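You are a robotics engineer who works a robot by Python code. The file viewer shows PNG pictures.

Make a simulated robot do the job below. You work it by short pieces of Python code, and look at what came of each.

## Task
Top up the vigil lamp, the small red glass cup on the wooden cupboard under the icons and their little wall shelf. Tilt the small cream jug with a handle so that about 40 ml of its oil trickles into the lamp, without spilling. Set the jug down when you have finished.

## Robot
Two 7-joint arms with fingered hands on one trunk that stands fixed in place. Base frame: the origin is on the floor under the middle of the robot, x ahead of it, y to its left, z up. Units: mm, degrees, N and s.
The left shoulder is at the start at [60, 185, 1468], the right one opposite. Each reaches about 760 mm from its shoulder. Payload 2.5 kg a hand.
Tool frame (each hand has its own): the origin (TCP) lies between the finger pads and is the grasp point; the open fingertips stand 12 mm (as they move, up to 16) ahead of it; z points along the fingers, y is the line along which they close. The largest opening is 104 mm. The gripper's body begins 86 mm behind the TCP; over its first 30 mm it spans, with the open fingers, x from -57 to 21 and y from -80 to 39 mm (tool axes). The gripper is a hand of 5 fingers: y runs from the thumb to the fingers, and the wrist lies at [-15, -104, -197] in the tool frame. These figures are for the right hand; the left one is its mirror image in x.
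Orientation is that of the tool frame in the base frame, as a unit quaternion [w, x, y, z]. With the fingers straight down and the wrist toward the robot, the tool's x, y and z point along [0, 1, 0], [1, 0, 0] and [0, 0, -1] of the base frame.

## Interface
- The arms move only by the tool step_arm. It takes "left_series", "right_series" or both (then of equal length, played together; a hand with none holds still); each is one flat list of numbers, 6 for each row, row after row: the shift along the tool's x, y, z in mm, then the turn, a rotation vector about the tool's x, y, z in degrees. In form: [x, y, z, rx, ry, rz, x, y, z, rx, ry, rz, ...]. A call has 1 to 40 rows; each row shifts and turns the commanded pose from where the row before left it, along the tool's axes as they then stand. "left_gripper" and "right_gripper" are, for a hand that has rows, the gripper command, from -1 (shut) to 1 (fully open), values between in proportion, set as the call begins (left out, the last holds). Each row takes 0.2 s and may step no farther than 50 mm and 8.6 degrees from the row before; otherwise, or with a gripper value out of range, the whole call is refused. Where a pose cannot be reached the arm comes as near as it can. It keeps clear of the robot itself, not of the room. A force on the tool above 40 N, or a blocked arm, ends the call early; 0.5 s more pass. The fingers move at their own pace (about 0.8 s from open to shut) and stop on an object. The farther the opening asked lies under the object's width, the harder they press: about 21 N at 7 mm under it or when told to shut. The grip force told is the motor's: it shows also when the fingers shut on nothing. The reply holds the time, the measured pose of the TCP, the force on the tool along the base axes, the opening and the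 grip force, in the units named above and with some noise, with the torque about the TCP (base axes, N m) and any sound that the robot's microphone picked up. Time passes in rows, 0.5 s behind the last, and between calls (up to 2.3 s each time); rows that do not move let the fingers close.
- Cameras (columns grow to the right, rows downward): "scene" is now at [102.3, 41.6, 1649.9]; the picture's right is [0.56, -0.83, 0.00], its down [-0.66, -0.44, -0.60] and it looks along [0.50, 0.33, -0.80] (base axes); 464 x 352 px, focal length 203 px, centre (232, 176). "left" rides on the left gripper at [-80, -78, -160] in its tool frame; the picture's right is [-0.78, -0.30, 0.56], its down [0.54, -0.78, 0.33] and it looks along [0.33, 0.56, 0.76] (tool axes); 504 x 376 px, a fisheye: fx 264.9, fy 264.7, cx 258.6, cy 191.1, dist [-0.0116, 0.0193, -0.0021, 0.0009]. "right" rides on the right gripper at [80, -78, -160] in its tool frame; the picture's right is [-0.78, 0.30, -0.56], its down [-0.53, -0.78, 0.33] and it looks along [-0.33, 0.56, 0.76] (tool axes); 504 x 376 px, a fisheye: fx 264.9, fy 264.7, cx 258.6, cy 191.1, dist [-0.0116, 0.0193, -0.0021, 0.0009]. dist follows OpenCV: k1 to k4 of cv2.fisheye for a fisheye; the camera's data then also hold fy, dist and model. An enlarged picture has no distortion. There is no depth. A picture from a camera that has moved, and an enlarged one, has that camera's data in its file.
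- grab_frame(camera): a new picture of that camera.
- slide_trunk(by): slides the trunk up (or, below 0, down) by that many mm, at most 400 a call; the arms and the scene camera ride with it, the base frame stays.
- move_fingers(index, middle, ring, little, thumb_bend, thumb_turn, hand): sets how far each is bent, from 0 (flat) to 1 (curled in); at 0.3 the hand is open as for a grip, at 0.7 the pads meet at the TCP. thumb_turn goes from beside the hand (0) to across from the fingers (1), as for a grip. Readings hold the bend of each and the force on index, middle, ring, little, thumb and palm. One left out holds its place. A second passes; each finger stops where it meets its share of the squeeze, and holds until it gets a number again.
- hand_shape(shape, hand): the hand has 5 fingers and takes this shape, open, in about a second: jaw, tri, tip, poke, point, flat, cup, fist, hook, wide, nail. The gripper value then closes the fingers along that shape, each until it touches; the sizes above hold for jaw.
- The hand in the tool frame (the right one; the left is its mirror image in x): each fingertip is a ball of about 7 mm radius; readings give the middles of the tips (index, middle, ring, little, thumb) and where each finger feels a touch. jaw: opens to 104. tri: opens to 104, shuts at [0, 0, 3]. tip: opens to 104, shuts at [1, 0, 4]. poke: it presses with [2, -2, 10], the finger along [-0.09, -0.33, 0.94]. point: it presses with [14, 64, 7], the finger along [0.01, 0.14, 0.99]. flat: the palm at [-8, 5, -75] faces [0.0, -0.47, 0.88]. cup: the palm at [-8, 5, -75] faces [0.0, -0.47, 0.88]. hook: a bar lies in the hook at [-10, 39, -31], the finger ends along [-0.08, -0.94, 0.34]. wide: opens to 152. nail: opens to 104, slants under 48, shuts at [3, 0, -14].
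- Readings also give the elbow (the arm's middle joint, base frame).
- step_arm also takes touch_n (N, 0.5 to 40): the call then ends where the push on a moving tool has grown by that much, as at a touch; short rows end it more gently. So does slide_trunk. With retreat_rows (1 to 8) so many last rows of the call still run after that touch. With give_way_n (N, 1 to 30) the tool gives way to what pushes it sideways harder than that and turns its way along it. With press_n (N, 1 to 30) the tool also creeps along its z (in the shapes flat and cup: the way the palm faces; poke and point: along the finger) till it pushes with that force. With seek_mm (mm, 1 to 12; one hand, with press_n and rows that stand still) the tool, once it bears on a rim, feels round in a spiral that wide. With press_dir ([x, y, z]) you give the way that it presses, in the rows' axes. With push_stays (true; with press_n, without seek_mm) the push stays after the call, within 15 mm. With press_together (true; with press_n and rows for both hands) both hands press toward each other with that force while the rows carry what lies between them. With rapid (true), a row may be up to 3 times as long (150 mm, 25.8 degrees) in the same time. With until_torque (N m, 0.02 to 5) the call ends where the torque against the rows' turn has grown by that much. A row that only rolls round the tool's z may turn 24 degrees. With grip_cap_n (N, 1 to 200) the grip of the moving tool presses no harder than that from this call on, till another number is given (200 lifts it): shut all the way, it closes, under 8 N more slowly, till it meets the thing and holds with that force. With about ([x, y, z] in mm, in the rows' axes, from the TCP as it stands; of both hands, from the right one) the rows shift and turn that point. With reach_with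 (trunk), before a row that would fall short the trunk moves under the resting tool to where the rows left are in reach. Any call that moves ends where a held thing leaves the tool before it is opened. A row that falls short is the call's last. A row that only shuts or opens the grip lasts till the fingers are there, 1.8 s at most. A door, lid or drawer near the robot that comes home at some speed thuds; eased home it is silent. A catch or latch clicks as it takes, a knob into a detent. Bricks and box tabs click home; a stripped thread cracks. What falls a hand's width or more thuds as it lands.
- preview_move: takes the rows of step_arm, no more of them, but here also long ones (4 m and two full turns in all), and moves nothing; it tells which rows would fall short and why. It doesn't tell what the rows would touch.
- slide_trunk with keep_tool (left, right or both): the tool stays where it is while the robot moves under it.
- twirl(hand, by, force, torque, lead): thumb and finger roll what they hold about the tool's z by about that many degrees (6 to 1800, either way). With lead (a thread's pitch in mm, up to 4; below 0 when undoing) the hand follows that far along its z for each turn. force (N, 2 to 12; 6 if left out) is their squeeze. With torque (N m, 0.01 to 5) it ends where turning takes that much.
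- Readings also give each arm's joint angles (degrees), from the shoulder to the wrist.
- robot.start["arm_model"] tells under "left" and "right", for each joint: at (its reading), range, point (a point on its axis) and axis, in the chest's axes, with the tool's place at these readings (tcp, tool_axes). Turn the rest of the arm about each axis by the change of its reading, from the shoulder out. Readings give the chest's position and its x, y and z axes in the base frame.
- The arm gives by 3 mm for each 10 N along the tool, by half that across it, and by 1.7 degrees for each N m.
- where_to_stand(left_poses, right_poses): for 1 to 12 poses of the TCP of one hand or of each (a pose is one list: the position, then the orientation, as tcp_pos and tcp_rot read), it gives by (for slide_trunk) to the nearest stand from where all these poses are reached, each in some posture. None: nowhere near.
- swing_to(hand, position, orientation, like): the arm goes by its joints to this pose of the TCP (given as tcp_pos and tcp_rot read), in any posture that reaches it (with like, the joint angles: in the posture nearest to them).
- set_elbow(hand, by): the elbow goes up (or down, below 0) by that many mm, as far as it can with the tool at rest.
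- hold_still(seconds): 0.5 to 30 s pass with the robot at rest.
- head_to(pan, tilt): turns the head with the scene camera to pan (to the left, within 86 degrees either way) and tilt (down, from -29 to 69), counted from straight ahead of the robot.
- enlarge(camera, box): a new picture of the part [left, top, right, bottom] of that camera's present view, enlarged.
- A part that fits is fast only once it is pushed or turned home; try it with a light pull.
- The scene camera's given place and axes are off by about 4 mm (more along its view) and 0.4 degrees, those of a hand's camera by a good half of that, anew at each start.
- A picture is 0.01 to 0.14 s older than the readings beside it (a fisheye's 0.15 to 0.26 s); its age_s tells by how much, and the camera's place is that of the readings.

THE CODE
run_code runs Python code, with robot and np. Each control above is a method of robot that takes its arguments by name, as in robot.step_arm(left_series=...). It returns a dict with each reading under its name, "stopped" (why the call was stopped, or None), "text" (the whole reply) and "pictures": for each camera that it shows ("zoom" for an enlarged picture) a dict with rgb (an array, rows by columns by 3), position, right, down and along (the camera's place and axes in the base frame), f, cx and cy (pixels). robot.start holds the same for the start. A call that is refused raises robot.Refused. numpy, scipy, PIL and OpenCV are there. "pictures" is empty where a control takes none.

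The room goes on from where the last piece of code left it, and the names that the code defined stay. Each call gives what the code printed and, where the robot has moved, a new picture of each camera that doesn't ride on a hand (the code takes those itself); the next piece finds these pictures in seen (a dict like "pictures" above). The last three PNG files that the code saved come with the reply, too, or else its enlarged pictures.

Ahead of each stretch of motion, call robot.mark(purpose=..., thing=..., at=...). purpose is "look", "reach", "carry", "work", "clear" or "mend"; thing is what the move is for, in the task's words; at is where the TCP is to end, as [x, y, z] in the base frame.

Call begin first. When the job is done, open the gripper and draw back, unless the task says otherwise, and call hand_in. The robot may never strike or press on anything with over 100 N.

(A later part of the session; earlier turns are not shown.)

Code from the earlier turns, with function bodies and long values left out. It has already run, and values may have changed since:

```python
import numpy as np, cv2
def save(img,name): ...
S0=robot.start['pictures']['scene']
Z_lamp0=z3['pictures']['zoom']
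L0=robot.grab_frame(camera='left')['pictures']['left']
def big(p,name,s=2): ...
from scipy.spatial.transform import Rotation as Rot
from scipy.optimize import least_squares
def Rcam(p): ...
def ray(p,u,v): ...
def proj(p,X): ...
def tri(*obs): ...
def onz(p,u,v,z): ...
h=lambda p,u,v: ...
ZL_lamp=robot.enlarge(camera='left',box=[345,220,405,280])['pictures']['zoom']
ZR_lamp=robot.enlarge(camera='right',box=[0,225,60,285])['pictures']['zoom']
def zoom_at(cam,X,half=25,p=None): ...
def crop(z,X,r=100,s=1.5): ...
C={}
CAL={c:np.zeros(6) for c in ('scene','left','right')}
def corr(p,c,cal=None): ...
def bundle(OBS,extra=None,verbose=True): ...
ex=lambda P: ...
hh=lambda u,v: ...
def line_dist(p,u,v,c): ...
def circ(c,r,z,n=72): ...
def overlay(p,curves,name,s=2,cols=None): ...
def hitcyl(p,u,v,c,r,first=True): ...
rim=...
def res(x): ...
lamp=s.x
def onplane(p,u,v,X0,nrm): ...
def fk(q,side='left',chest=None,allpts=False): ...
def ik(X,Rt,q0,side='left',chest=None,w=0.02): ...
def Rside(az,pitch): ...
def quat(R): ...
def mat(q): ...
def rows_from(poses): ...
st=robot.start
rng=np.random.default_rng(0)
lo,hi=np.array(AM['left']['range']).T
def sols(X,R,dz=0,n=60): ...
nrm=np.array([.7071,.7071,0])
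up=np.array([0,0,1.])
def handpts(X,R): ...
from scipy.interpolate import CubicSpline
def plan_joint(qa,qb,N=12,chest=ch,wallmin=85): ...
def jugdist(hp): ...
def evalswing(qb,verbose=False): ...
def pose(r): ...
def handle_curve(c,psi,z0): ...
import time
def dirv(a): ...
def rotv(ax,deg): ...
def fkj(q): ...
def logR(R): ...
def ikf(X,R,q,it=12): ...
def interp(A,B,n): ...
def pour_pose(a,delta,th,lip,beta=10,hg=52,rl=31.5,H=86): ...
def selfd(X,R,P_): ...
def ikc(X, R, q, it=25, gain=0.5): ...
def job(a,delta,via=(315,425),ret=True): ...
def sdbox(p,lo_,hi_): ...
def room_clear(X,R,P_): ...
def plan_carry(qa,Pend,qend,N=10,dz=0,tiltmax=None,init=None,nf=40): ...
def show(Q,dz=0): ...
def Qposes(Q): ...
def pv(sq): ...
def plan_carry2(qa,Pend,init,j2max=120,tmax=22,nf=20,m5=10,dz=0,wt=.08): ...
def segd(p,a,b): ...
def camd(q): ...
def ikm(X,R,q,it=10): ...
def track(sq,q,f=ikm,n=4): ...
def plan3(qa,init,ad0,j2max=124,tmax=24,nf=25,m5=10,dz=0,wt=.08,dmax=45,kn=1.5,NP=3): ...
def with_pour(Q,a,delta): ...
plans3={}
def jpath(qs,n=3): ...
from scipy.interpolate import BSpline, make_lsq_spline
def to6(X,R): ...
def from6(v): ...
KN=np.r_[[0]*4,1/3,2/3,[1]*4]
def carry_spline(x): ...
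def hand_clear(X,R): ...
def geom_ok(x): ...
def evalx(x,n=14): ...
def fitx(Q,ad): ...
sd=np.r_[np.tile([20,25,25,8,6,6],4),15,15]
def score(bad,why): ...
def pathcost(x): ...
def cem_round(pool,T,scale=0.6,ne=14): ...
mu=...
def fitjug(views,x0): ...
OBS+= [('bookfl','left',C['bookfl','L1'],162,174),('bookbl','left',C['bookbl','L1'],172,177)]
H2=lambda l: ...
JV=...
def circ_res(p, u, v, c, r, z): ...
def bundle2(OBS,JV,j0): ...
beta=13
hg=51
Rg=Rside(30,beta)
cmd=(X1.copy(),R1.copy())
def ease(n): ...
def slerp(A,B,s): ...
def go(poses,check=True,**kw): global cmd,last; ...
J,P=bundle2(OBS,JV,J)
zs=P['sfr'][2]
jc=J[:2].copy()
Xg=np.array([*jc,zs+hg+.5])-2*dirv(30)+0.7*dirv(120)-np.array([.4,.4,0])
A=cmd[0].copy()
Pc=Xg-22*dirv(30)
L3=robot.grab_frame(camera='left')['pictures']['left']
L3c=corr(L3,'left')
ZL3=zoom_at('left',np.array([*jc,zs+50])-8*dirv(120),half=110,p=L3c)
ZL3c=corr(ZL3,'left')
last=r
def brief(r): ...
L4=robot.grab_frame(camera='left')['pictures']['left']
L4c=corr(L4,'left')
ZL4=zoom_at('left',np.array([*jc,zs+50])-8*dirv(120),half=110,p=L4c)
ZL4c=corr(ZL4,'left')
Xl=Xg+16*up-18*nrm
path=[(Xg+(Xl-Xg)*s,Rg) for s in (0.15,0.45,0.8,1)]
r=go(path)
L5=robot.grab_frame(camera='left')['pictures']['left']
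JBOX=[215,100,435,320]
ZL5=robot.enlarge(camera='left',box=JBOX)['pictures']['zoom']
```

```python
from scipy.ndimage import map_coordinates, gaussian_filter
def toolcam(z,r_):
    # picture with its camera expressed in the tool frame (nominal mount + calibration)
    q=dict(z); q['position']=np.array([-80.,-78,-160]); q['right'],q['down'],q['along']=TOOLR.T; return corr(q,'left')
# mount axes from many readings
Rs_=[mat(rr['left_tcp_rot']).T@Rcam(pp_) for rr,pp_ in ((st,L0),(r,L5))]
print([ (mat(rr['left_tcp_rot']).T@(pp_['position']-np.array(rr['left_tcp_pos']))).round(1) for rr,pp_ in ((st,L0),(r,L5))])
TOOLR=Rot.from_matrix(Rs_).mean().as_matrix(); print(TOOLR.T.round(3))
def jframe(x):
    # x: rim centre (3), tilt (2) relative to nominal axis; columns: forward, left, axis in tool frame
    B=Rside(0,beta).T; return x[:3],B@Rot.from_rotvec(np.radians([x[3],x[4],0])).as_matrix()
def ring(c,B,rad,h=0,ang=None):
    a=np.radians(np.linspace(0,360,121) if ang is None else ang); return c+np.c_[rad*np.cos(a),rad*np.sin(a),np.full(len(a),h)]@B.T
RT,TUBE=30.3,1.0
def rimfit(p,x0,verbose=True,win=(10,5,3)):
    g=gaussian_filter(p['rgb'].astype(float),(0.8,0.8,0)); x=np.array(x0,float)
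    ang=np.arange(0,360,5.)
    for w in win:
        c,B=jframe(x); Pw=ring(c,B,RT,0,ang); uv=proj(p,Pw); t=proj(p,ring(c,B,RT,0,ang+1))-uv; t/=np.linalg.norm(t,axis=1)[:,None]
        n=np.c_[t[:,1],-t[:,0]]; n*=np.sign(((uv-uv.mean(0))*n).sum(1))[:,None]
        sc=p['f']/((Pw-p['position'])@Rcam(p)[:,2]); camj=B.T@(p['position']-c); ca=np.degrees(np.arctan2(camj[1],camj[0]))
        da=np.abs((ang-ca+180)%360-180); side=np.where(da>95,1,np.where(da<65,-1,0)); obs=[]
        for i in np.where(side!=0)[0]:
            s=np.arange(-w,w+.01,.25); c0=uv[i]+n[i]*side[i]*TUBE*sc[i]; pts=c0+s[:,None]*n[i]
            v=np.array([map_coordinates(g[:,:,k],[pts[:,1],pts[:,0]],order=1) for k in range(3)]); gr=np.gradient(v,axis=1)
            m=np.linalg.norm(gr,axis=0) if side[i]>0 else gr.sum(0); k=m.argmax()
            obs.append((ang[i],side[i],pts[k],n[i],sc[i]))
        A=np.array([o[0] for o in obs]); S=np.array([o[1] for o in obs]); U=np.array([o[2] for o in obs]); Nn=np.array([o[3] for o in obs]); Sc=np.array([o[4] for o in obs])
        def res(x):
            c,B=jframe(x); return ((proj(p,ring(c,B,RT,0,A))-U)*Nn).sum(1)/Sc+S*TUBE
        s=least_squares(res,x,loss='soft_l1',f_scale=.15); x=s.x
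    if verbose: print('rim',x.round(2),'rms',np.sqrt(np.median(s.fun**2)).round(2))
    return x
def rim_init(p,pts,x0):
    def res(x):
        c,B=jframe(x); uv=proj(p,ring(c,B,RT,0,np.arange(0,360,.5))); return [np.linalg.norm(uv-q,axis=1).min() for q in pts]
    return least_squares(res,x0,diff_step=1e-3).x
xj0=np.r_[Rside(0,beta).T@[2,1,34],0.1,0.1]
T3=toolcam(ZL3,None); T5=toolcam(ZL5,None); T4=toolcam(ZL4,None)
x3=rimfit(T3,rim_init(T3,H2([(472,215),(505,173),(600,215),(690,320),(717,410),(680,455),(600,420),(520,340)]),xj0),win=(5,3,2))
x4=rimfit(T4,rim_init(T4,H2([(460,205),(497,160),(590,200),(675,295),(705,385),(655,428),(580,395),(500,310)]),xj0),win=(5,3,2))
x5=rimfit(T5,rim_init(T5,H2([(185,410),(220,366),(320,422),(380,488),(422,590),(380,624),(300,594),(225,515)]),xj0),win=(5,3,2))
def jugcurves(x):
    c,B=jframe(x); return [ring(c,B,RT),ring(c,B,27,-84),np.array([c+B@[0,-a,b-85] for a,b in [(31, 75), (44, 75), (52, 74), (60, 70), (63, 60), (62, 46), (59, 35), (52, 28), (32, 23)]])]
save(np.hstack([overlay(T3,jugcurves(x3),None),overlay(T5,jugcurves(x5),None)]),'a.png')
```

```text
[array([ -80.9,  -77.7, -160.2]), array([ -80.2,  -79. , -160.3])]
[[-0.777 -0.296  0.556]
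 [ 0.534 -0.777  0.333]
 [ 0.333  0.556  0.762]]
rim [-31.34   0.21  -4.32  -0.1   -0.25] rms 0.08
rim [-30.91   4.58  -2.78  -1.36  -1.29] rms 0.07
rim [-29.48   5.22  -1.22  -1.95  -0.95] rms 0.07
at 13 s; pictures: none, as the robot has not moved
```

```python
xj=x5.copy(); cJ,BJ=jframe(xj); axis_t=BJ[:,2].copy(); hg=55
ch=np.array(last['chest position']); ql=np.array(last['left_joint angles'])
print('model err',(fkj(ql)[0]+ch-pose(last)[0]).round(1))
def pour_pose(a,delta,th,lip,rl=31.0):
    # jug frame in base: forward axis at azimuth a-delta, tilted by th toward azimuth a
    Rj=rotv(dirv(a+90),th)@rotv(up,a-delta); R=Rj@BJ.T
    centre=lip-rotv(dirv(a+90),th)@(rl*dirv(a)); return centre-R@cJ,R
def j2lim(j1): return np.interp(j1,[-45,-30,-15,3,24,50,90],[142,138,133,127,118,112,108])
def plan4(qa,init,ad0,mg=4,tmax=24,nf=25,m5=10,wt=.08,dr=(0,45),kn=1.5,NP=3):
    N=len(init)-NP; c=ch; ths=[32,45,56,68]
    tiltmax=np.minimum(np.arange(1,N+1)*9.,tmax); tiltmax[-2]=max(tmax,26)
    clr=np.minimum(np.linspace(16,90,N),30)
    def r(x):
        a,delta=x[-2:]; lip=np.array([lamp[0],lamp[1],lamp[2]+25])-14*dirv(a)
        Q=np.vstack([qa,x[:-2].reshape(-1,7)]); dQ=np.diff(Q,axis=0); out=[(dQ*0.15).ravel(),(np.diff(Q[:N+1],2,axis=0)*0.2).ravel(),[3*max(0,delta-dr[1]),3*max(0,dr[0]-delta)]]
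        Xs=[];Rs=[];Js=[]
        for i,q in enumerate(Q):
            X,R,P_,J=fkj(q); Js.append(J)
            if i<=N: Xs.append(X);Rs.append(R)
            if i==0: continue
            Jm=(Js[-1]+Js[-2])/2; d=dQ[i-1]; out.append(kn*(d-Jm.T@np.linalg.solve(Jm@Jm.T+1e-4*np.eye(6),Jm@d)))
            out.append(2*np.maximum(0,m5-np.minimum(q-lo,hi-q)))
            if i<N:
                t=np.degrees(np.arccos(np.clip((R@axis_t)[2],-1,1)))
                out.append([3*max(0,t-tiltmax[i-1]),wt*t,max(0,20-selfd(X,R,P_)),3*max(0,q[1]-j2lim(q[0])+mg)])
                out.append(np.maximum(0,clr[i-1]-room_clear(X+c,R,P_+c)))
            else:
                Pe=pour_pose(a,delta,ths[i-N],lip+up*(25 if i==N else 0))
                out+=[(X+c-Pe[0])*2,logR(R@Pe[1].T)*400]
        Xs=np.array(Xs); out+=[(np.diff(Xs,axis=0)*0.12).ravel(),(np.diff(Xs,2,axis=0)*0.25).ravel(),np.diff(np.array(Rs),axis=0).ravel()*15,np.diff(np.array(Rs),2,axis=0).ravel()*25]
        return np.concatenate([np.ravel(o) for o in out])
    s=least_squares(r,np.r_[init.ravel(),ad0],max_nfev=nf); return np.vstack([qa,s.x[:-2].reshape(-1,7)]),s.x[-2:],s.cost
def dense(Ps,n,e=None):
    V=np.array([np.r_[X,logR(Ps[len(Ps)//2][1].T@R)] for X,R in Ps]); cs=CubicSpline(np.linspace(0,1,len(V)),V,bc_type='natural')
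    return [(v[:3],Ps[len(Ps)//2][1]@Rot.from_rotvec(v[3:]).as_matrix()) for v in cs(np.linspace(0,1,n+1)[1:] if e is None else e)]
plans4={}
for key,dr,tm in ((30,(15,35),26),(50,(30,50),26)):
    Q,ad,cst=plan4(ql,plans3[key][0][1:],plans3[key][1],dr=dr,tmax=tm,nf=40); plans4[key]=(Q,ad); print('=====',ad,round(cst)); show(Q)
    Ps=Qposes(Q); Ps[0]=cmd
    for n in (18,22,26,30):
        sq=[cmd]+dense(Ps[:11],n)+Ps[11:]; print(n,pv(sq))
    print([q.round(0).tolist() for q,e in track(sq,ql,n=2)[2::3]])
```

```text
model err [-1.3 -0.3 -0.1]
===== [36.35618158 35.81162328] 1158
[ -38.  131.   -5.  117. -151.   86.   48.] [ 437.  519. 1349.] az 30 tilt 2 @ 139 elb [ 183.  391. 1593.] clr 5
[ -25.  132.   -4.  119. -145.   73.   34.] [ 474.  477. 1382.] az 20 tilt 10 @ 69 elb [ 152.  388. 1622.] clr 20
[  -9.  128.  -10.  119. -143.   51.   20.] [ 499.  443. 1406.] az 5 tilt 18 @ 65 elb [ 103.  401. 1626.] clr 23
[   6.  123.  -24.  114. -147.   22.   11.] [ 505.  420. 1418.] az -16 tilt 24 @ 62 elb [  62.  417. 1609.] clr 29
[  20.  116.  -41.  107. -154.   -7.    4.] [ 484.  402. 1415.] az -38 tilt 25 @ 57 elb [  36.  432. 1576.] clr 28
[  39.  111.  -64.  105. -152.  -24.  -12.] [ 442.  380. 1383.] az -53 tilt 25 @ 57 elb [  15.  443. 1537.] clr 27
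[  54.  108.  -93.  109. -133.  -31.  -42.] [ 400.  353. 1313.] az -57 tilt 26 @ 62 elb [   6.  448. 1506.] clr 27
[  60.  104. -117.  114. -107.  -39.  -77.] [ 362.  333. 1238.] az -50 tilt 26 @ 66 elb [  13.  451. 1486.] clr 40
[  55.   93. -130.  118.  -77.  -55. -108.] [ 328.  314. 1162.] az -36 tilt 25 @ 61 elb [  54.  455. 1457.] clr 122
[  46.   74. -133.  121.  -48.  -78. -125.] [ 297.  293. 1089.] az -17 tilt 26 @ 48 elb [ 113.  440. 1397.] clr 183
[  37.   53. -124.  116.  -17.  -96. -132.] [ 266.  270. 1017.] az 4 tilt 32 @ 36 elb [ 156.  390. 1322.] clr 158
[  43.   59. -123.  119.   -7.  -81. -137.] [ 266.  270. 1003.] az 8 tilt 45 @ 36 elb [ 155.  408. 1351.] clr 153
[  52.   67. -123.  123.    6.  -68. -147.] [ 267.  271. 1012.] az 13 tilt 56 @ 36 elb [ 147.  427. 1386.] clr 161
[  61.   73. -122.  123.   27.  -57. -164.] [ 271.  273. 1021.] az 19 tilt 68 @ 37 elb [ 136.  438. 1414.] clr 147
18 ([6, 14, 15, 16, 17, 18, 19, 20, 21], "row 6: the arm would meet the robot's body; short by 11.0 mm and 11.0 degrees")
22 ([17, 18, 19, 20, 21, 22, 23, 24, 25], 'row 17: joint 2, 3 at its end (1 is at the shoulder); short by 29.0 mm and 4.0 degrees')
26 ([8, 20, 21, 22, 23, 24, 25, 26, 27, 28, 29], "row 8: the arm would meet the robot's body; short by 5.0 mm and 6.0 degrees")
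30 ([9, 23, 24, 25, 26, 27, 28, 29, 30, 31, 32, 33], "row 9: the arm would meet the robot's body; short by 3.0 mm and 4.0 degrees")
[[-25.0, 133.0, -5.0, 119.0, -144.0, 72.0, 36.0], [-10.0, 131.0, -11.0, 119.0, -143.0, 49.0, 24.0], [5.0, 124.0, -25.0, 114.0, -150.0, 21.0, 15.0], [21.0, 116.0, -41.0, 107.0, -159.0, -7.0, 9.0], [43.0, 111.0, -67.0, 105.0, -157.0, -23.0, -8.0], [61.0, 108.0, -98.0, 109.0, -138.0, -30.0, -38.0], [71.0, 106.0, -125.0, 114.0, -111.0, -35.0, -75.0], [72.0, 94.0, -146.0, 118.0, -78.0, -54.0, -108.0], [56.0, 70.0, -145.0, 121.0, -46.0, -81.0, -122.0], [43.0, 50.0, -132.0, 116.0, -13.0, -98.0, -126.0], [70.0, 71.0, -133.0, 123.0, 27.0, -55.0, -160.0]]
===== [34.14893486 50.76482212] 1051
[ -38.  131.   -5.  117. -151.   86.   48.] [ 437.  519. 1349.] az 30 tilt 2 @ 139 elb [ 183.  391. 1593.] clr 5
[ -25.  131.   -4.  119. -145.   73.   34.] [ 474.  477. 1382.] az 20 tilt 10 @ 70 elb [ 152.  388. 1622.] clr 20
[  -9.  128.  -10.  119. -143.   52.   21.] [ 499.  443. 1406.] az 5 tilt 18 @ 66 elb [ 104.  401. 1626.] clr 23
[   6.  123.  -24.  114. -147.   23.   12.] [ 506.  420. 1419.] az -16 tilt 24 @ 63 elb [  63.  416. 1609.] clr 29
[  19.  117.  -40.  107. -154.   -7.    5.] [ 485.  402. 1415.] az -38 tilt 25 @ 56 elb [  38.  431. 1580.] clr 28
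[  35.  112.  -61.  105. -154.  -24.   -9.] [ 442.  378. 1382.] az -53 tilt 25 @ 52 elb [  18.  441. 1545.] clr 27
[  49.  109.  -87.  108. -140.  -31.  -35.] [ 398.  351. 1312.] az -58 tilt 26 @ 55 elb [   9.  447. 1514.] clr 27
[  54.  104. -109.  111. -119.  -37.  -66.] [ 360.  330. 1238.] az -55 tilt 26 @ 56 elb [  16.  451. 1492.] clr 38
[  51.   95. -124.  113.  -93.  -48.  -96.] [ 326.  313. 1164.] az -46 tilt 25 @ 53 elb [  47.  455. 1464.] clr 116
[  43.   80. -130.  114.  -66.  -64. -117.] [ 294.  294. 1090.] az -31 tilt 26 @ 43 elb [  92.  448. 1415.] clr 176
[  35.   63. -127.  113.  -39.  -79. -128.] [ 263.  273. 1017.] az -13 tilt 32 @ 34 elb [ 127.  418. 1350.] clr 166
[  42.   69. -127.  115.  -31.  -62. -131.] [ 263.  273. 1003.] az -8 tilt 45 @ 34 elb [ 125.  430. 1376.] clr 170
[  51.   76. -128.  119.  -17.  -45. -140.] [ 265.  275. 1011.] az -2 tilt 56 @ 34 elb [ 113.  443. 1409.] clr 178
[  64.   81. -131.  118.   11.  -31. -163.] [ 268.  277. 1020.] az 7 tilt 68 @ 34 elb [ 102.  449. 1433.] clr 138
18 ([6, 14, 15, 16, 17, 18, 19, 20, 21], "row 6: the arm would meet the robot's body; short by 10.0 mm and 11.0 degrees")
22 ([17, 18, 19, 20, 21, 22, 23, 24, 25], 'row 17: joint 2, 3 at its end (1 is at the shoulder); short by 9.0 mm and 1.0 degrees')
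26 ([20, 21, 22, 23, 24, 25, 26, 27, 28, 29], 'row 20: joint 2, 3 at its end (1 is at the shoulder); short by 6.0 mm and 1.0 degrees')
30 ([9, 24, 25, 26, 27, 28, 29, 30, 31, 32, 33], "row 9: the arm would meet the robot's body; short by 4.0 mm and 4.0 degrees")
[[-25.0, 133.0, -5.0, 119.0, -145.0, 72.0, 36.0], [-10.0, 131.0, -11.0, 119.0, -144.0, 50.0, 24.0], [5.0, 124.0, -24.0, 114.0, -150.0, 22.0, 16.0], [19.0, 117.0, -40.0, 107.0, -159.0, -6.0, 9.0], [39.0, 111.0, -63.0, 105.0, -158.0, -23.0, -5.0], [55.0, 109.0, -92.0, 108.0, -144.0, -30.0, -32.0], [63.0, 105.0, -117.0, 111.0, -122.0, -35.0, -64.0], [65.0, 96.0, -137.0, 113.0, -94.0, -46.0, -96.0], [56.0, 77.0, -145.0, 114.0, -65.0, -68.0, -116.0], [44.0, 59.0, -139.0, 113.0, -36.0, -83.0, -124.0], [77.0, 79.0, -146.0, 118.0, 7.0, -30.0, -156.0]]
at 13 s; pictures: scene
```

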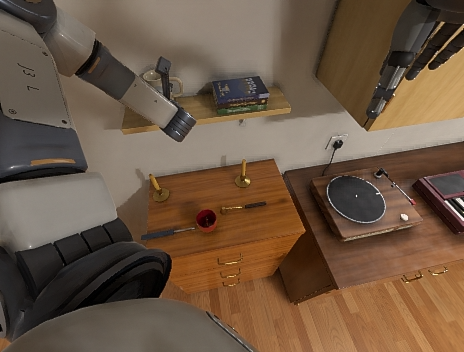

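```python
def to6(X,R):
    Rj=R@BJ; ax=Rj[:,2]; t=np.arccos(min(1,ax[2])); h=np.array([ax[0],ax[1]]); h=h/np.linalg.norm(h) if t>1e-4 else h*0
    R0=Rot.from_rotvec(np.array([-h[1],h[0],0])*t).as_matrix().T@Rj
    return np.r_[X,np.degrees(np.arctan2(R0[1,0],R0[0,0])),h*np.degrees(t)]
def from6(v):
    return np.array(v[:3]),Rot.from_rotvec(np.radians([-v[5],v[4],0])).as_matrix()@rotv(up,v[3])@BJ.T
def carry_spline(x):
    a,delta=x[-2:]; lip=np.array([lamp[0],lamp[1],lamp[2]+25])-14*dirv(a)
    cp=np.vstack([to6(*cmd),x[:-2].reshape(4,6),to6(*pour_pose(a,delta,30,lip+up*35))])
    return BSpline(KN,cp,3),[pour_pose(a,delta,th,lip) for th in (44,52,60,69)]+[pour_pose(a,delta,th,lip+up*dz_) for th,dz_ in ((50,0),(30,35))]
def hand_clear(X,R):
    P_=np.zeros((7,3)); P_[5]=X+R@[15,-104,-197]; P_[3]=P_[5]; return room_clear(X,R,P_).min()
def geom_ok(x):
    sp,pp=carry_spline(x); s=np.linspace(0,1,25); V=sp(s)
    if np.hypot(V[:-3,4],V[:-3,5]).max()>26: return False
    if not(15<x[-1]<48): return False
    return all(hand_clear(*from6(v))>min(3+si*130,22) for v,si in zip(V,s))
def arcl(sp,n):
    s=np.linspace(0,1,201); Ps=[from6(v) for v in sp(s)]
    d=[np.hypot(np.linalg.norm(a[0]-b[0]),5*np.degrees(np.linalg.norm(logR(a[1].T@b[1])))) for a,b in zip(Ps[:-1],Ps[1:])]
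    c=np.r_[0,np.cumsum(d)]; c/=c[-1]
    v=np.minimum(1,np.minimum(np.arange(1,n+1),np.arange(n,0,-1))/4.); u=np.cumsum(v)/v.sum()
    return [from6(w) for w in sp(np.interp(u,c,s))]
def evalx(x,n=28):
    sp,pp=carry_spline(x); bad,why=pv([cmd]+arcl(sp,n)+pp); return (bad or []),why
def score(bad,why):
    if not bad: return 0.
    return (0.4 if 'body' in why else 1.5)+0.6*(len(bad)-1)
x=mu.copy(); x[-1]=42
print(geom_ok(x),[evalx(x,n) for n in (26,28,30)])
pool=[]; t0=time.time()
while time.time()-t0<60:
    xx=x+0.45*sd*rng.normal(size=26)
    if geom_ok(xx): pool.append((score(*evalx(xx,int(rng.integers(25,31)))),xx))
print(len(pool),np.unique(np.round([p[0] for p in pool],1),return_counts=True))
def cem_round(pool,T,scale=0.6,ne=16):
    el=sorted(pool,key=lambda p:p[0]+pathcost(p[1])[0]/3000+pathcost(p[1])[1]/600 if p[0]<1.2 else 9+p[0])[:ne]; E=np.array([p[1] for p in el]); mu=E.mean(0)
    new=[]; t0=time.time()
    while time.time()-t0<T:
        x=mu+0.8*(E-mu).T@rng.normal(size=ne)/np.sqrt(ne)+scale*0.5*sd*rng.normal(size=26)
        if not geom_ok(x): continue
        b,w=evalx(x,n=int(rng.integers(25,31))); new.append((score(b,w),x))
    print('n',len(new),'pass',np.mean([p[0]==0 for p in new]).round(2),'nearly',np.mean([p[0]<.5 for p in new]).round(2),mu[-2:].round(0),np.round(pathcost(mu)))
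    return new,mu
for it in range(2):
    new,mu2=cem_round(pool,55); pool=new+[p for p in pool if p[0]==0]
```

```text
True [([9, 30], "row 9: the arm would meet the robot's body; short by 4.0 mm and 3.0 degrees"), ([10], "row 10: the arm would meet the robot's body; short by 10.0 mm and 7.0 degrees"), ([11], "row 11: the arm would meet the robot's body; short by 11.0 mm and 6.0 degrees")]
141 (array([ 0. ,  0.4,  1. ,  1.5,  1.6,  4. ,  4.6,  5.2,  5.8,  6.4,  8.2,  8.8,  9.3,  9.4, 10. ]), array([ 7, 62, 34,  1,  5,  2,  1,  3,  3,  1,  4,  6,  1, 10,  1]))
n 141 pass 0.1 nearly 0.5 [23. 40.] [609. 119.]
n 139 pass 0.4 nearly 0.59 [17. 43.] [618. 117.]
at 13 s; pictures: scene
```

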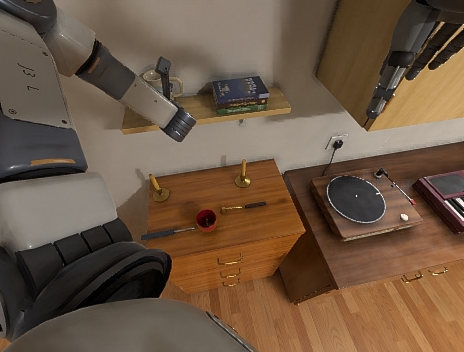

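```python
new,mu3=cem_round(pool,50,scale=.4); pool=new+[p for p in pool if p[0]==0]
for n in range(24,34): print(n,evalx(mu3,n))
sp,pp=carry_spline(mu3); Ps=arcl(sp,28); prev=cmd
for Pq in Ps:
    v=to6(*Pq); print(v.round(0),'tilt',np.hypot(v[4],v[5]).round(0),'step',np.linalg.norm(Pq[0]-prev[0]).round(0),np.degrees(np.linalg.norm(logR(prev[1].T@Pq[1]))).round(1),'clr',hand_clear(*Pq).round(0)); prev=Pq
```

```text
n 117 pass 0.49 nearly 0.55 [14. 44.] [617. 110.]
24 ([], 'every row is in reach')
25 ([], 'every row is in reach')
26 ([11, 30], "row 11: the arm would meet the robot's body; short by 19.0 mm and 7.0 degrees")
27 ([11, 31], "row 11: the arm would meet the robot's body; short by 15.0 mm and 6.0 degrees")
28 ([], 'every row is in reach')
29 ([12, 33, 34], "row 12: the arm would meet the robot's body; short by 14.0 mm and 6.0 degrees")
30 ([], 'every row is in reach')
31 ([12, 35], "row 12: the arm would meet the robot's body; short by 10.0 mm and 5.0 degrees")
32 ([13, 36, 37], "row 13: the arm would meet the robot's body; short by 13.0 mm and 5.0 degrees")
33 ([], 'every row is in reach')
[ 441.  513. 1353.   31.   -1.    2.] tilt 2.0 step 6.0 1.3 clr 8.0
[ 444.  502. 1359.   32.    0.    4.] tilt 4.0 step 13.0 2.4 clr 15.0
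[ 450.  486. 1370.   32.    2.    6.] tilt 7.0 step 20.0 3.5 clr 26.0
[ 458.  466. 1386.   31.    6.    9.] tilt 11.0 step 27.0 4.6 clr 39.0
[ 464.  450. 1401.   27.    9.   11.] tilt 14.0 step 23.0 5.4 clr 45.0
[ 468.  440. 1413.   22.   13.   11.] tilt 17.0 step 17.0 6.2 clr 50.0
[ 470.  432. 1422.   15.   15.   11.] tilt 19.0 step 12.0 6.7 clr 54.0
[ 470.  425. 1427.    8.   17.   11.] tilt 20.0 step 8.0 6.9 clr 57.0
[ 467.  419. 1429.    1.   19.   10.] tilt 21.0 step 7.0 7.0 clr 57.0
[ 461.  413. 1426.   -6.   20.   10.] tilt 22.0 step 9.0 6.9 clr 55.0
[ 453.  405. 1419.  -12.   20.   10.] tilt 22.0 step 13.0 6.6 clr 51.0
[ 442.  396. 1408.  -18.   19.   10.] tilt 22.0 step 18.0 6.2 clr 47.0
[ 430.  387. 1394.  -24.   19.   11.] tilt 21.0 step 21.0 5.7 clr 47.0
[ 416.  377. 1376.  -29.   17.   11.] tilt 21.0 step 24.0 5.2 clr 49.0
[ 402.  367. 1356.  -33.   16.   12.] tilt 20.0 step 27.0 4.6 clr 34.0
[ 386.  356. 1332.  -36.   15.   12.] tilt 19.0 step 30.0 3.9 clr 38.0
[ 371.  346. 1306.  -39.   14.   13.] tilt 19.0 step 32.0 3.0 clr 47.0
[ 355.  336. 1277.  -40.   13.   13.] tilt 19.0 step 34.0 1.8 clr 47.0
[ 341.  327. 1246.  -41.   13.   13.] tilt 19.0 step 35.0 0.4 clr 61.0
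[ 328.  319. 1214.  -40.   14.   13.] tilt 19.0 step 35.0 1.0 clr 80.0
[ 316.  313. 1183.  -38.   15.   13.] tilt 19.0 step 34.0 2.1 clr 105.0
[ 305.  308. 1153.  -37.   16.   12.] tilt 20.0 step 33.0 2.7 clr 132.0
[ 294.  303. 1123.  -35.   19.   11.] tilt 22.0 step 32.0 3.2 clr 160.0
[ 284.  299. 1094.  -33.   21.   10.] tilt 23.0 step 31.0 3.5 clr 181.0
[ 273.  296. 1066.  -31.   24.    9.] tilt 26.0 step 30.0 3.7 clr 179.0
[ 264.  294. 1045.  -30.   26.    8.] tilt 28.0 step 22.0 2.9 clr 180.0
[ 258.  293. 1032.  -30.   28.    8.] tilt 29.0 step 15.0 2.0 clr 182.0
[ 255.  292. 1025.  -29.   29.    7.] tilt 30.0 step 7.0 1.0 clr 183.0
at 13 s; pictures: scene
```

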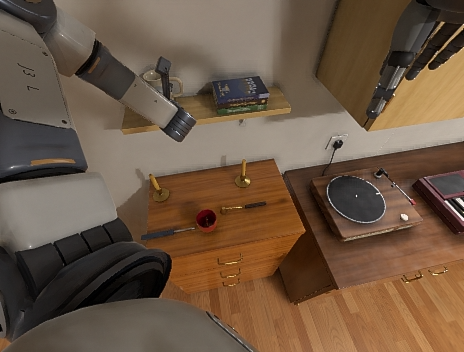

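```python
a,delta=mu3[-2:]
lip=np.array([lamp[0],lamp[1],lamp[2]+25])-14*dirv(a)
cp=np.vstack([to6(*cmd),mu3[:-2].reshape(4,6),to6(*pour_pose(a,delta,28,lip+up*62))]); cp[4,2]+=12
sp=BSpline(KN,cp,3); pp=carry_spline(mu3)[1]
ok=[n for n in range(26,34) if pv([cmd]+arcl(sp,n)+pp)[0] is None]; print(ok)
if ok:
    n=min(ok,key=lambda k:abs(k-30)); carry=arcl(sp,n); carry_start=cmd
    robot.mark(purpose='carry',thing='small cream jug',at=[float(v) for v in carry[-1][0]])
    r=go(carry)
    L6=robot.grab_frame(camera='left')['pictures']['left']; big(L6,'b.png')
    R6=robot.grab_frame(camera='right')['pictures']['right']; big(R6,'c.png')
```

```text
[26, 29, 31, 32]
err [-1.2  0.3  0.7] [0.09 0.12 0.16]
t: 20.3
left_tcp_pos: [254.3, 292.5, 1051.2]
left_tcp_rot: [0.415, 0.134, 0.869, -0.233]
left_wrist_force: [0.6, 0.3, -2.9]
left_moment: [0.0, 0.0, -0.01]
left_width: 51.4
left_grip_force: 13.7
left_shape: fingers
left_bend: [0.44, 0.44, 0.47, 0.44, 0.64, 1.0]
left_finger forces: [4.5, 5.4, 4.4, 0.0, 13.5, 0.1]
left_fingertips: [[-8.6, 37.9, 7.4], [14.1, 36.5, 9.2], [34.1, 34.4, 4.4], [44.7, 43.2, -13.4], [-0.1, -27.7, 6.2]]
left_touch: [[-10.8, 32.7, 2.0], [13.9, 32.3, 9.1], [32.9, 30.8, 4.8], -, [0.0, -24.2, 6.3]]
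left_joint angles: [-53.3, 4.3, 24.3, 116.2, -122.4, 19.9, -137.9]
left_elbow: [-143.5, 212.5, 1293.9]
left joints allow a turn about the tool's z of: [120.0, -10.0]
trunk travel left (down, up): [-863.0, 77.0]
chest position: [-0.5, 0.6, 1467.1]
at 21 s; pictures: scene, b.png, c.png
```

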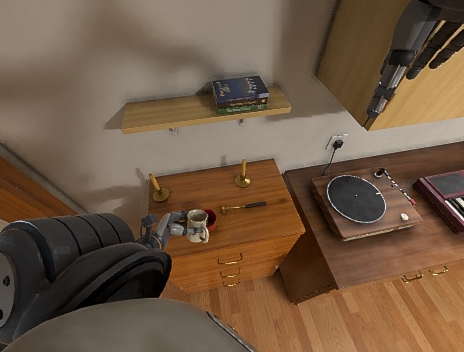

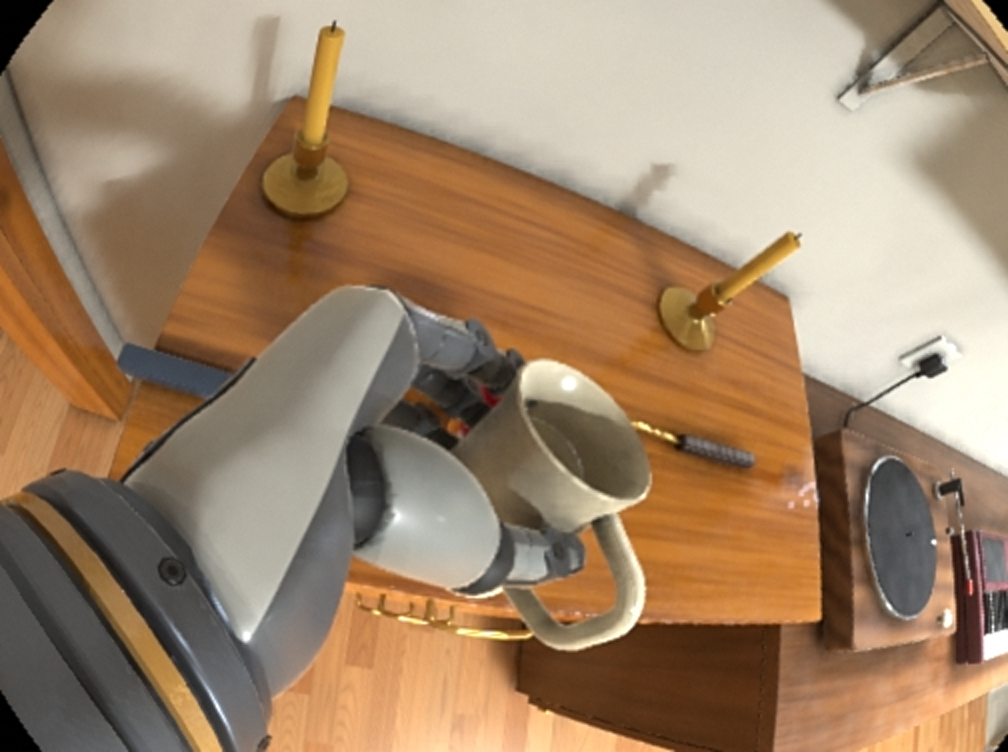

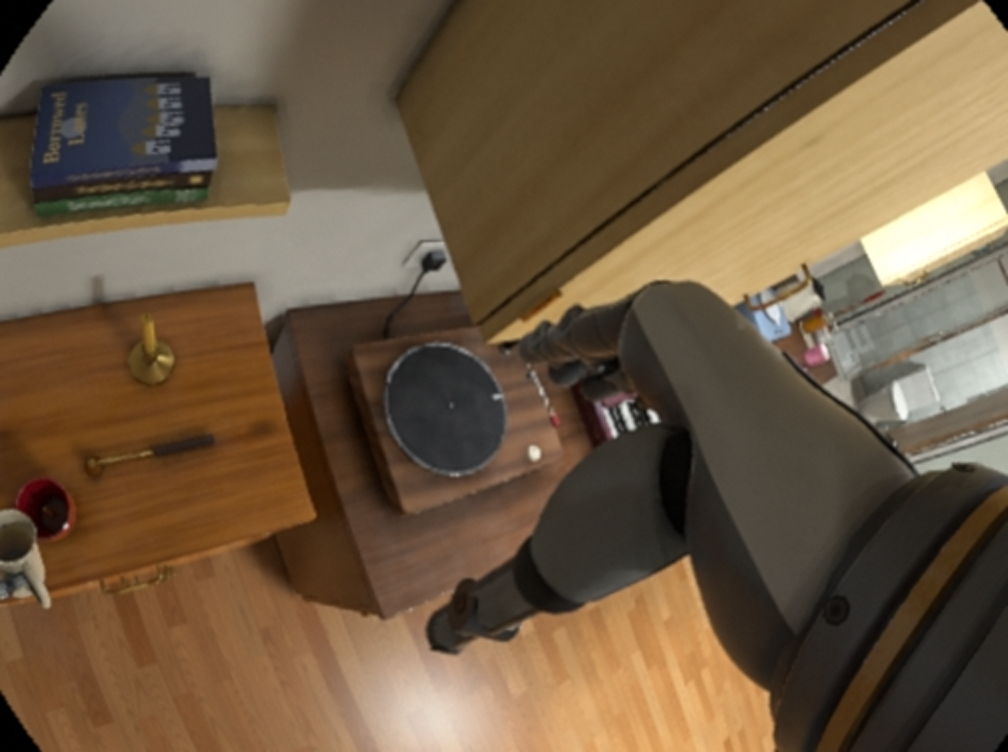

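```python
S6=robot.grab_frame(camera='scene')['pictures']['scene']
L6c=corr(L6,'left')
JB2=[235,160,345,270]
ZL6=robot.enlarge(camera='left',box=JB2)['pictures']['zoom']; T6=toolcam(ZL6,None)
x6=rimfit(T6,xj,win=(8,5,3))
ZS6=robot.enlarge(camera='scene',box=[165,195,235,250])['pictures']['zoom']
ZR6=robot.enlarge(camera='right',box=[0,230,70,300])['pictures']['zoom']
Xn,Rn=pose(last)
def tobase(curves,X,R): return [X+c@R.T for c in curves]
cs=tobase(jugcurves(x6),Xn,Rn)+[circ(lamp,lamp[3],lamp[2])]
big(ZL6,'a.png')
save(np.hstack([np.pad(overlay(corr(ZS6,'scene'),cs,None,2),((0,304),(0,0),(0,0))),overlay(corr(ZR6,'right'),cs,None,2)])[:,:1600],'b.png')
P['candL']=tri((corr(S0,'scene'),*hh(302,349)),(corr(L0,'left'),*hh(572,580)),(L6c,*hh(331,33)))[0]
for k in ('candR','cbr','cfr','spin','knob'): C[k,'L6']=crop(zoom_at('left',P[k],half=40,p=L6c),P[k],r=75,s=2)
C['candL','L6']=crop(zoom_at('left',P['candL'],half=40,p=L6c),P['candL'],r=75,s=2)
C['candL','S6']=crop(zoom_at('scene',P['candL'],half=40,p=S6),P['candL'],r=75,s=2)
ims=[C[k,'L6']['rgb'] for k in ('candR','cbr','cfr','spin','knob','candL')]+[C['candL','S6']['rgb']]*2
save(np.vstack([np.hstack(ims[:4]),np.hstack(ims[4:])]),'c.png')
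```

```text
rim [-28.95   5.59  -0.7   -2.02  -2.08] rms 0.04
at 21 s; pictures: a.png, b.png, c.png
```

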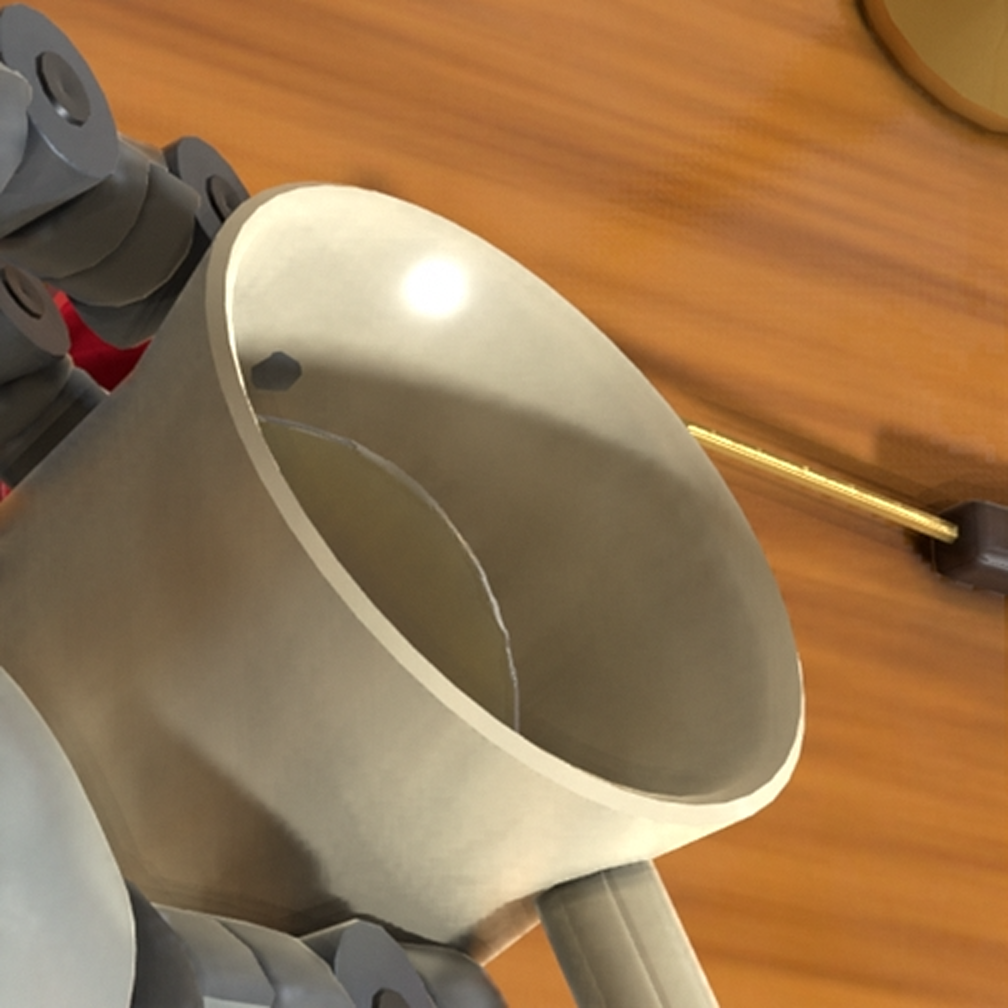

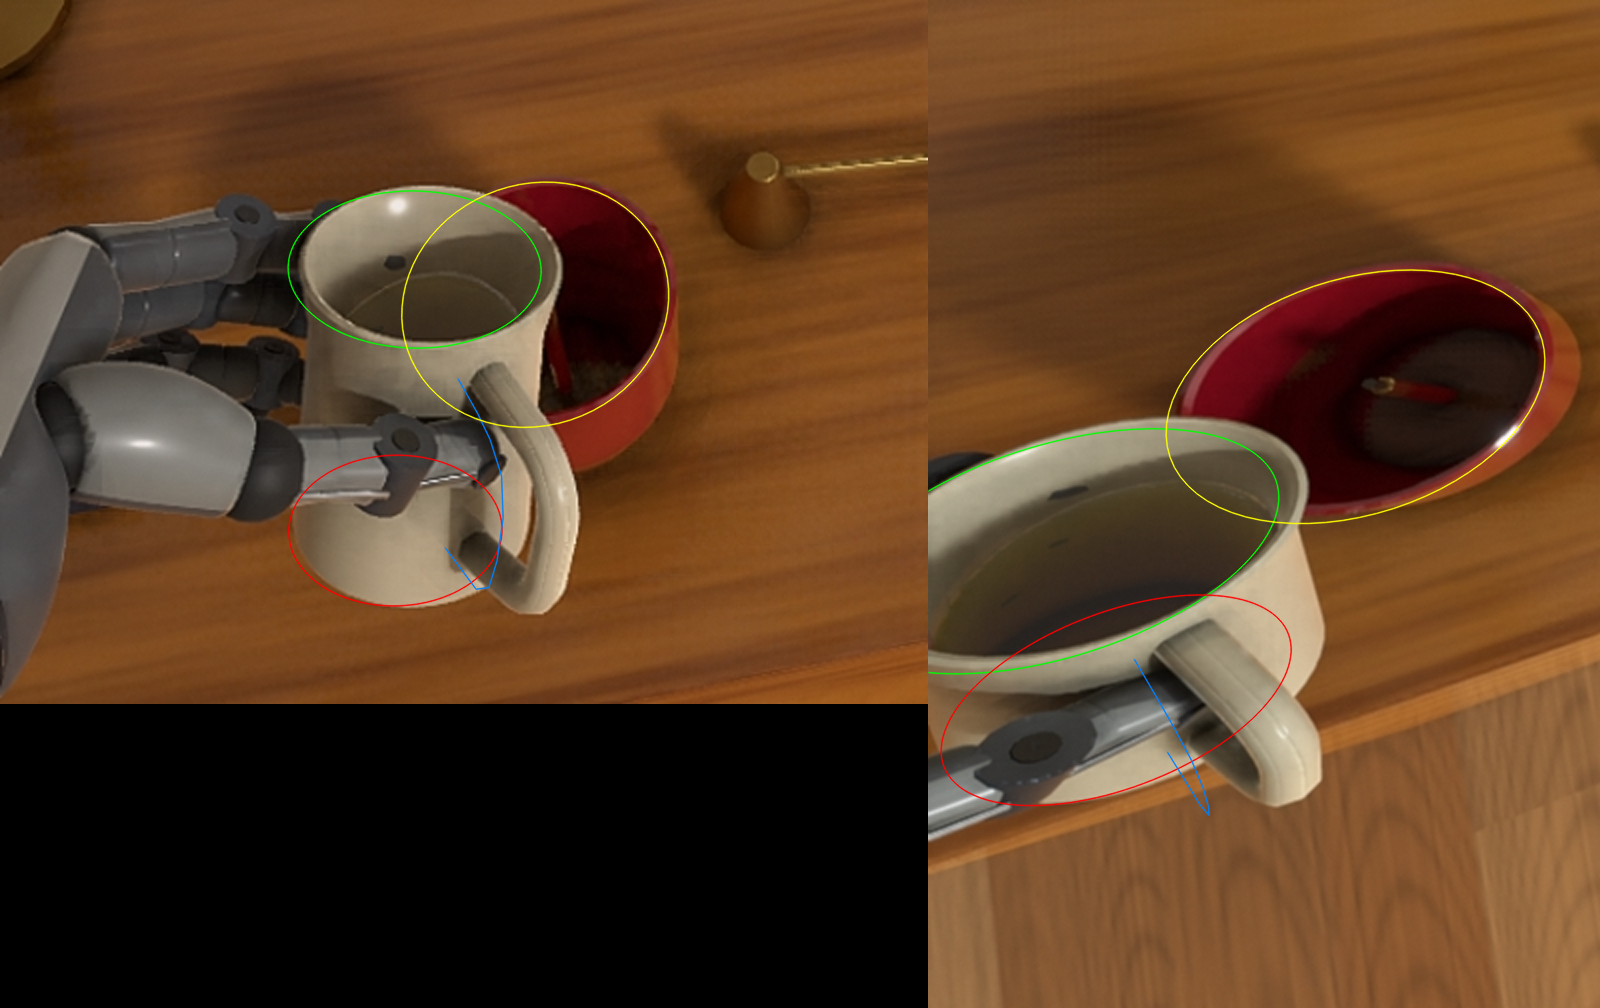

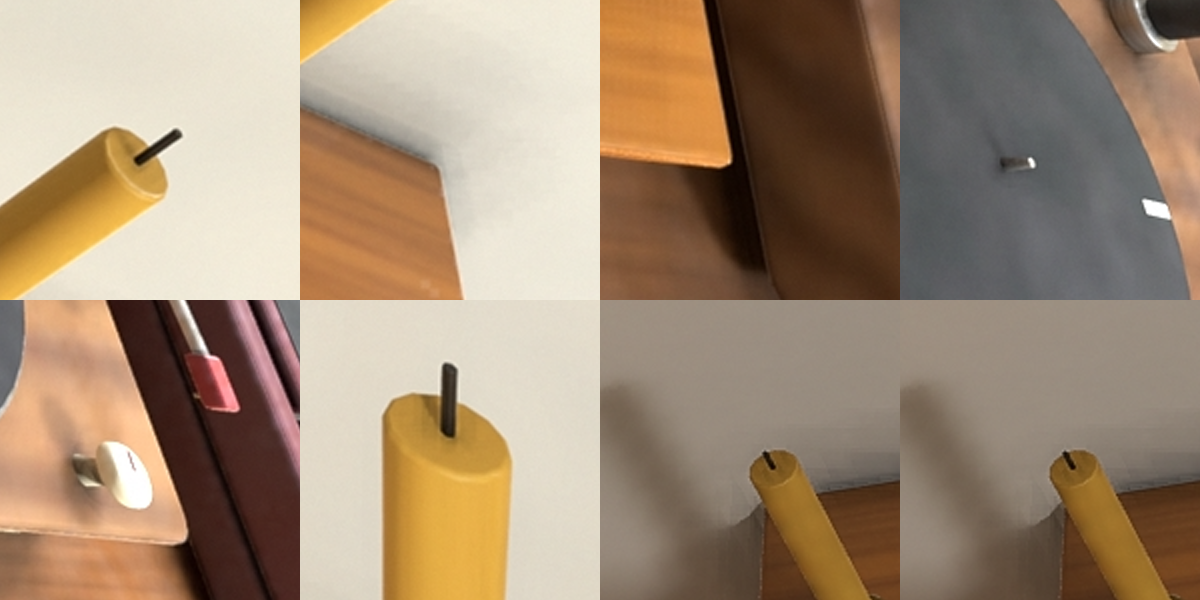

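```python
OBS+=[('candR','left',C['candR','L6'],137,162),('cbr','left',C['cbr','L6'],140,165),('cfr','left',C['cfr','L6'],132,161),('spin','left',C['spin','L6'],132,163),('knob','left',C['knob','L6'],132,161),
('candL','left',C['candL','L6'],148,134),('candL','scene',C['candL','S6'],173,167)]
ZS6r=H2([(300,262),(335,210),(420,185),(510,203),(558,255),(548,305)])
ZR6r=H2([(1000-928,455),(1100-928,424),(1200-928,419),(1280-928,442),(1309-928,490),(1290-928,545)])
ZL6r=H2([(225,225),(305,183),(420,210),(550,297),(690,435),(770,580),(804,700),(790,770)])
LR=[('left',ZL_lamp,rim[0][1]),('right',ZR_lamp,rim[1][1]),('scene',Z_lamp0,rim[2][1])]
def skey(c,p): return (c,)+tuple(np.round(p['position'],1))
def bundle3(OBS,extra,e0,eps):
    names=sorted(set(o[0] for o in OBS)); idx={n:i for i,n in enumerate(names)}; cams=['scene','left','right']
    shots=sorted(set([skey(o[1],o[2]) for o in OBS]+[skey(*e) for e in eps])); ns=len(shots); ne=len(e0)
    X0=np.array([tri(*[(corr(o[2],o[1]),o[3],o[4]) for o in OBS if o[0]==n])[0] for n in names])
    sig={'scene':np.array([3,3,5,.3,.3,.3]),'left':np.array([1.8,1.8,3,.2,.2,.2]),'right':np.array([1.8,1.8,3,.2,.2,.2])}; ss=np.array([.6,.6,.6,.08,.08,.08])
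    def unpack(x):
        cal={c:x[6*i:6*i+6] for i,c in enumerate(cams)}; sh={k:x[18+6*i:24+6*i] for i,k in enumerate(shots)}
        return cal,sh,x[18+6*ns:18+6*ns+ne],x[18+6*ns+ne:].reshape(-1,3)
    def res(x):
        cal,sh,e,X=unpack(x); r=[]; cc=lambda p,c:corr(p,c,cal[c]+sh[skey(c,p)])
        for n,c,p,u,v in OBS:
            o,d=ray(cc(p,c),u,v); ee=X[idx[n]]-o; r+=list(np.cross(ee,d)/(0.25+0.0005*np.linalg.norm(ee)))
        for c in cams: r+=list(cal[c]/sig[c])
        for k in shots: r+=list(sh[k]/ss)
        Pn={n:X[idx[n]] for n in names}; return np.array(r+ex(Pn)+extra(e,cc,Pn))
    s=least_squares(res,np.r_[np.concatenate([CAL[c] for c in cams]),np.zeros(6*ns),e0,X0.ravel()],loss='soft_l1',f_scale=2,max_nfev=25)
    cal,sh,e,X=unpack(s.x); sc,_,se,sX=unpack(np.sqrt(np.diag(np.linalg.inv(s.jac.T@s.jac))))
    for c in cams: CAL[c]=cal[c]; print(c,cal[c].round(2),sc[c].round(2))
    print('cost',s.cost,len(s.fun)); print('extra',e.round(1),se.round(1)); Pn={n:X[idx[n]] for n in names}
    for n in ('sfr','cfr','cbr','wick','candL','candR','snuf'): print(n,Pn[n].round(1),sX[idx[n]].round(1))
    return e,Pn,sh
def circ3_res(p,u,v,c,B,r):
    o,d=ray(p,u,v); q=dict(p); q['position']=B.T@(o-c); q['right'],q['down'],q['along']=(B.T@Rcam(p)).T; return circ_res(q,u,v,np.zeros(2),r,0)
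c6,B6=jframe(x6); c6b=Xn+Rn@c6; B6b=Rn@B6
def extra(e,cc,Pn):
    r=[]
    for c,p,l in LR: r+=[circ_res(cc(p,c),*uv,e[:2],e[3],e[2])/.6 for uv in l]
    B=B6b@Rot.from_rotvec(np.radians([e[7],e[8],0])).as_matrix()
    for c,p,l,w in (('scene',ZS6,ZS6r,.6),('right',ZR6,ZR6r,.6),('left',ZL6,ZL6r,.25)): r+=[circ3_res(cc(p,c),*uv,e[4:7],B,e[9])/w for uv in l]
    j=e[10:]; z0=Pn['sfr'][2]
    for V in JV:
        p=cc(V['p'],V['cam']); w=V['w']
        r+=[w*circ_res(p,*uv,j[:2],e[9],z0+j[3]-.5) for uv in V['rim']]+[w*(line_dist(p,*uv,j[:2])-j[2]) for uv in V['sil']]
        r+=[w*circ_res(p,*uv,j[:2],j[4],z0+1) for uv in V['base']]+[w*circ_res(p,*uv,j[:2],e[9]-1.5,z0+j[3]) for uv in V['inner']]
    r+=[(j[2]-j[4]-2.5)/1.5,e[7]/1,e[8]/1]
    return r
E,P,SH=bundle3(OBS,extra,np.r_[lamp,c6b,0,0,31.3,J[:4],J[5]],[('scene',ZS6),('right',ZR6),('left',ZL6)]+[(V['cam'],V['p']) for V in JV])
print('hand-camera estimate of rim centre',c6b.round(1))
```

```text
scene [-2.49 -0.29  1.52  0.22 -0.39  0.19] [1.32 1.57 1.39 0.14 0.11 0.13]
left [-1.18 -0.59  1.72 -0.01 -0.1  -0.25] [0.83 0.77 1.33 0.08 0.1  0.12]
right [-0.66  0.14  1.17 -0.24  0.18  0.09] [1.2  1.18 1.22 0.14 0.11 0.11]
cost 47.701059828386164 321
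extra [ 316.5  308.3  966.1   37.9  275.2  296.1 1071.1   -0.1    0.3   31.6  454.6  533.2   29.    86.7   26.9] [1.2 0.9 2.8 0.2 1.1 0.8 1.9 0.6 0.6 0.2 1.  1.4 0.2 0.7 0.7]
sfr [ 652.2  199.3 1280.7] [2.  1.1 1.7]
cfr [508.7 -16.5 897.4] [1.9 1.3 2.5]
cbr [779.6 255.4 897.2] [2.7 1.3 2.6]
wick [316.8 308.  961.2] [1.3 1.1 3.3]
candL [ 314.9  564.1 1043.9] [1.7 2.8 2.8]
candR [ 572.   308.7 1043.8] [1.6 1.  2. ]
snuf [401.8 293.7 927.5] [1.5 1.1 3.4]
hand-camera estimate of rim centre [ 274.2  296.5 1072.6]
at 21 s; pictures: none, as the robot has not moved
```

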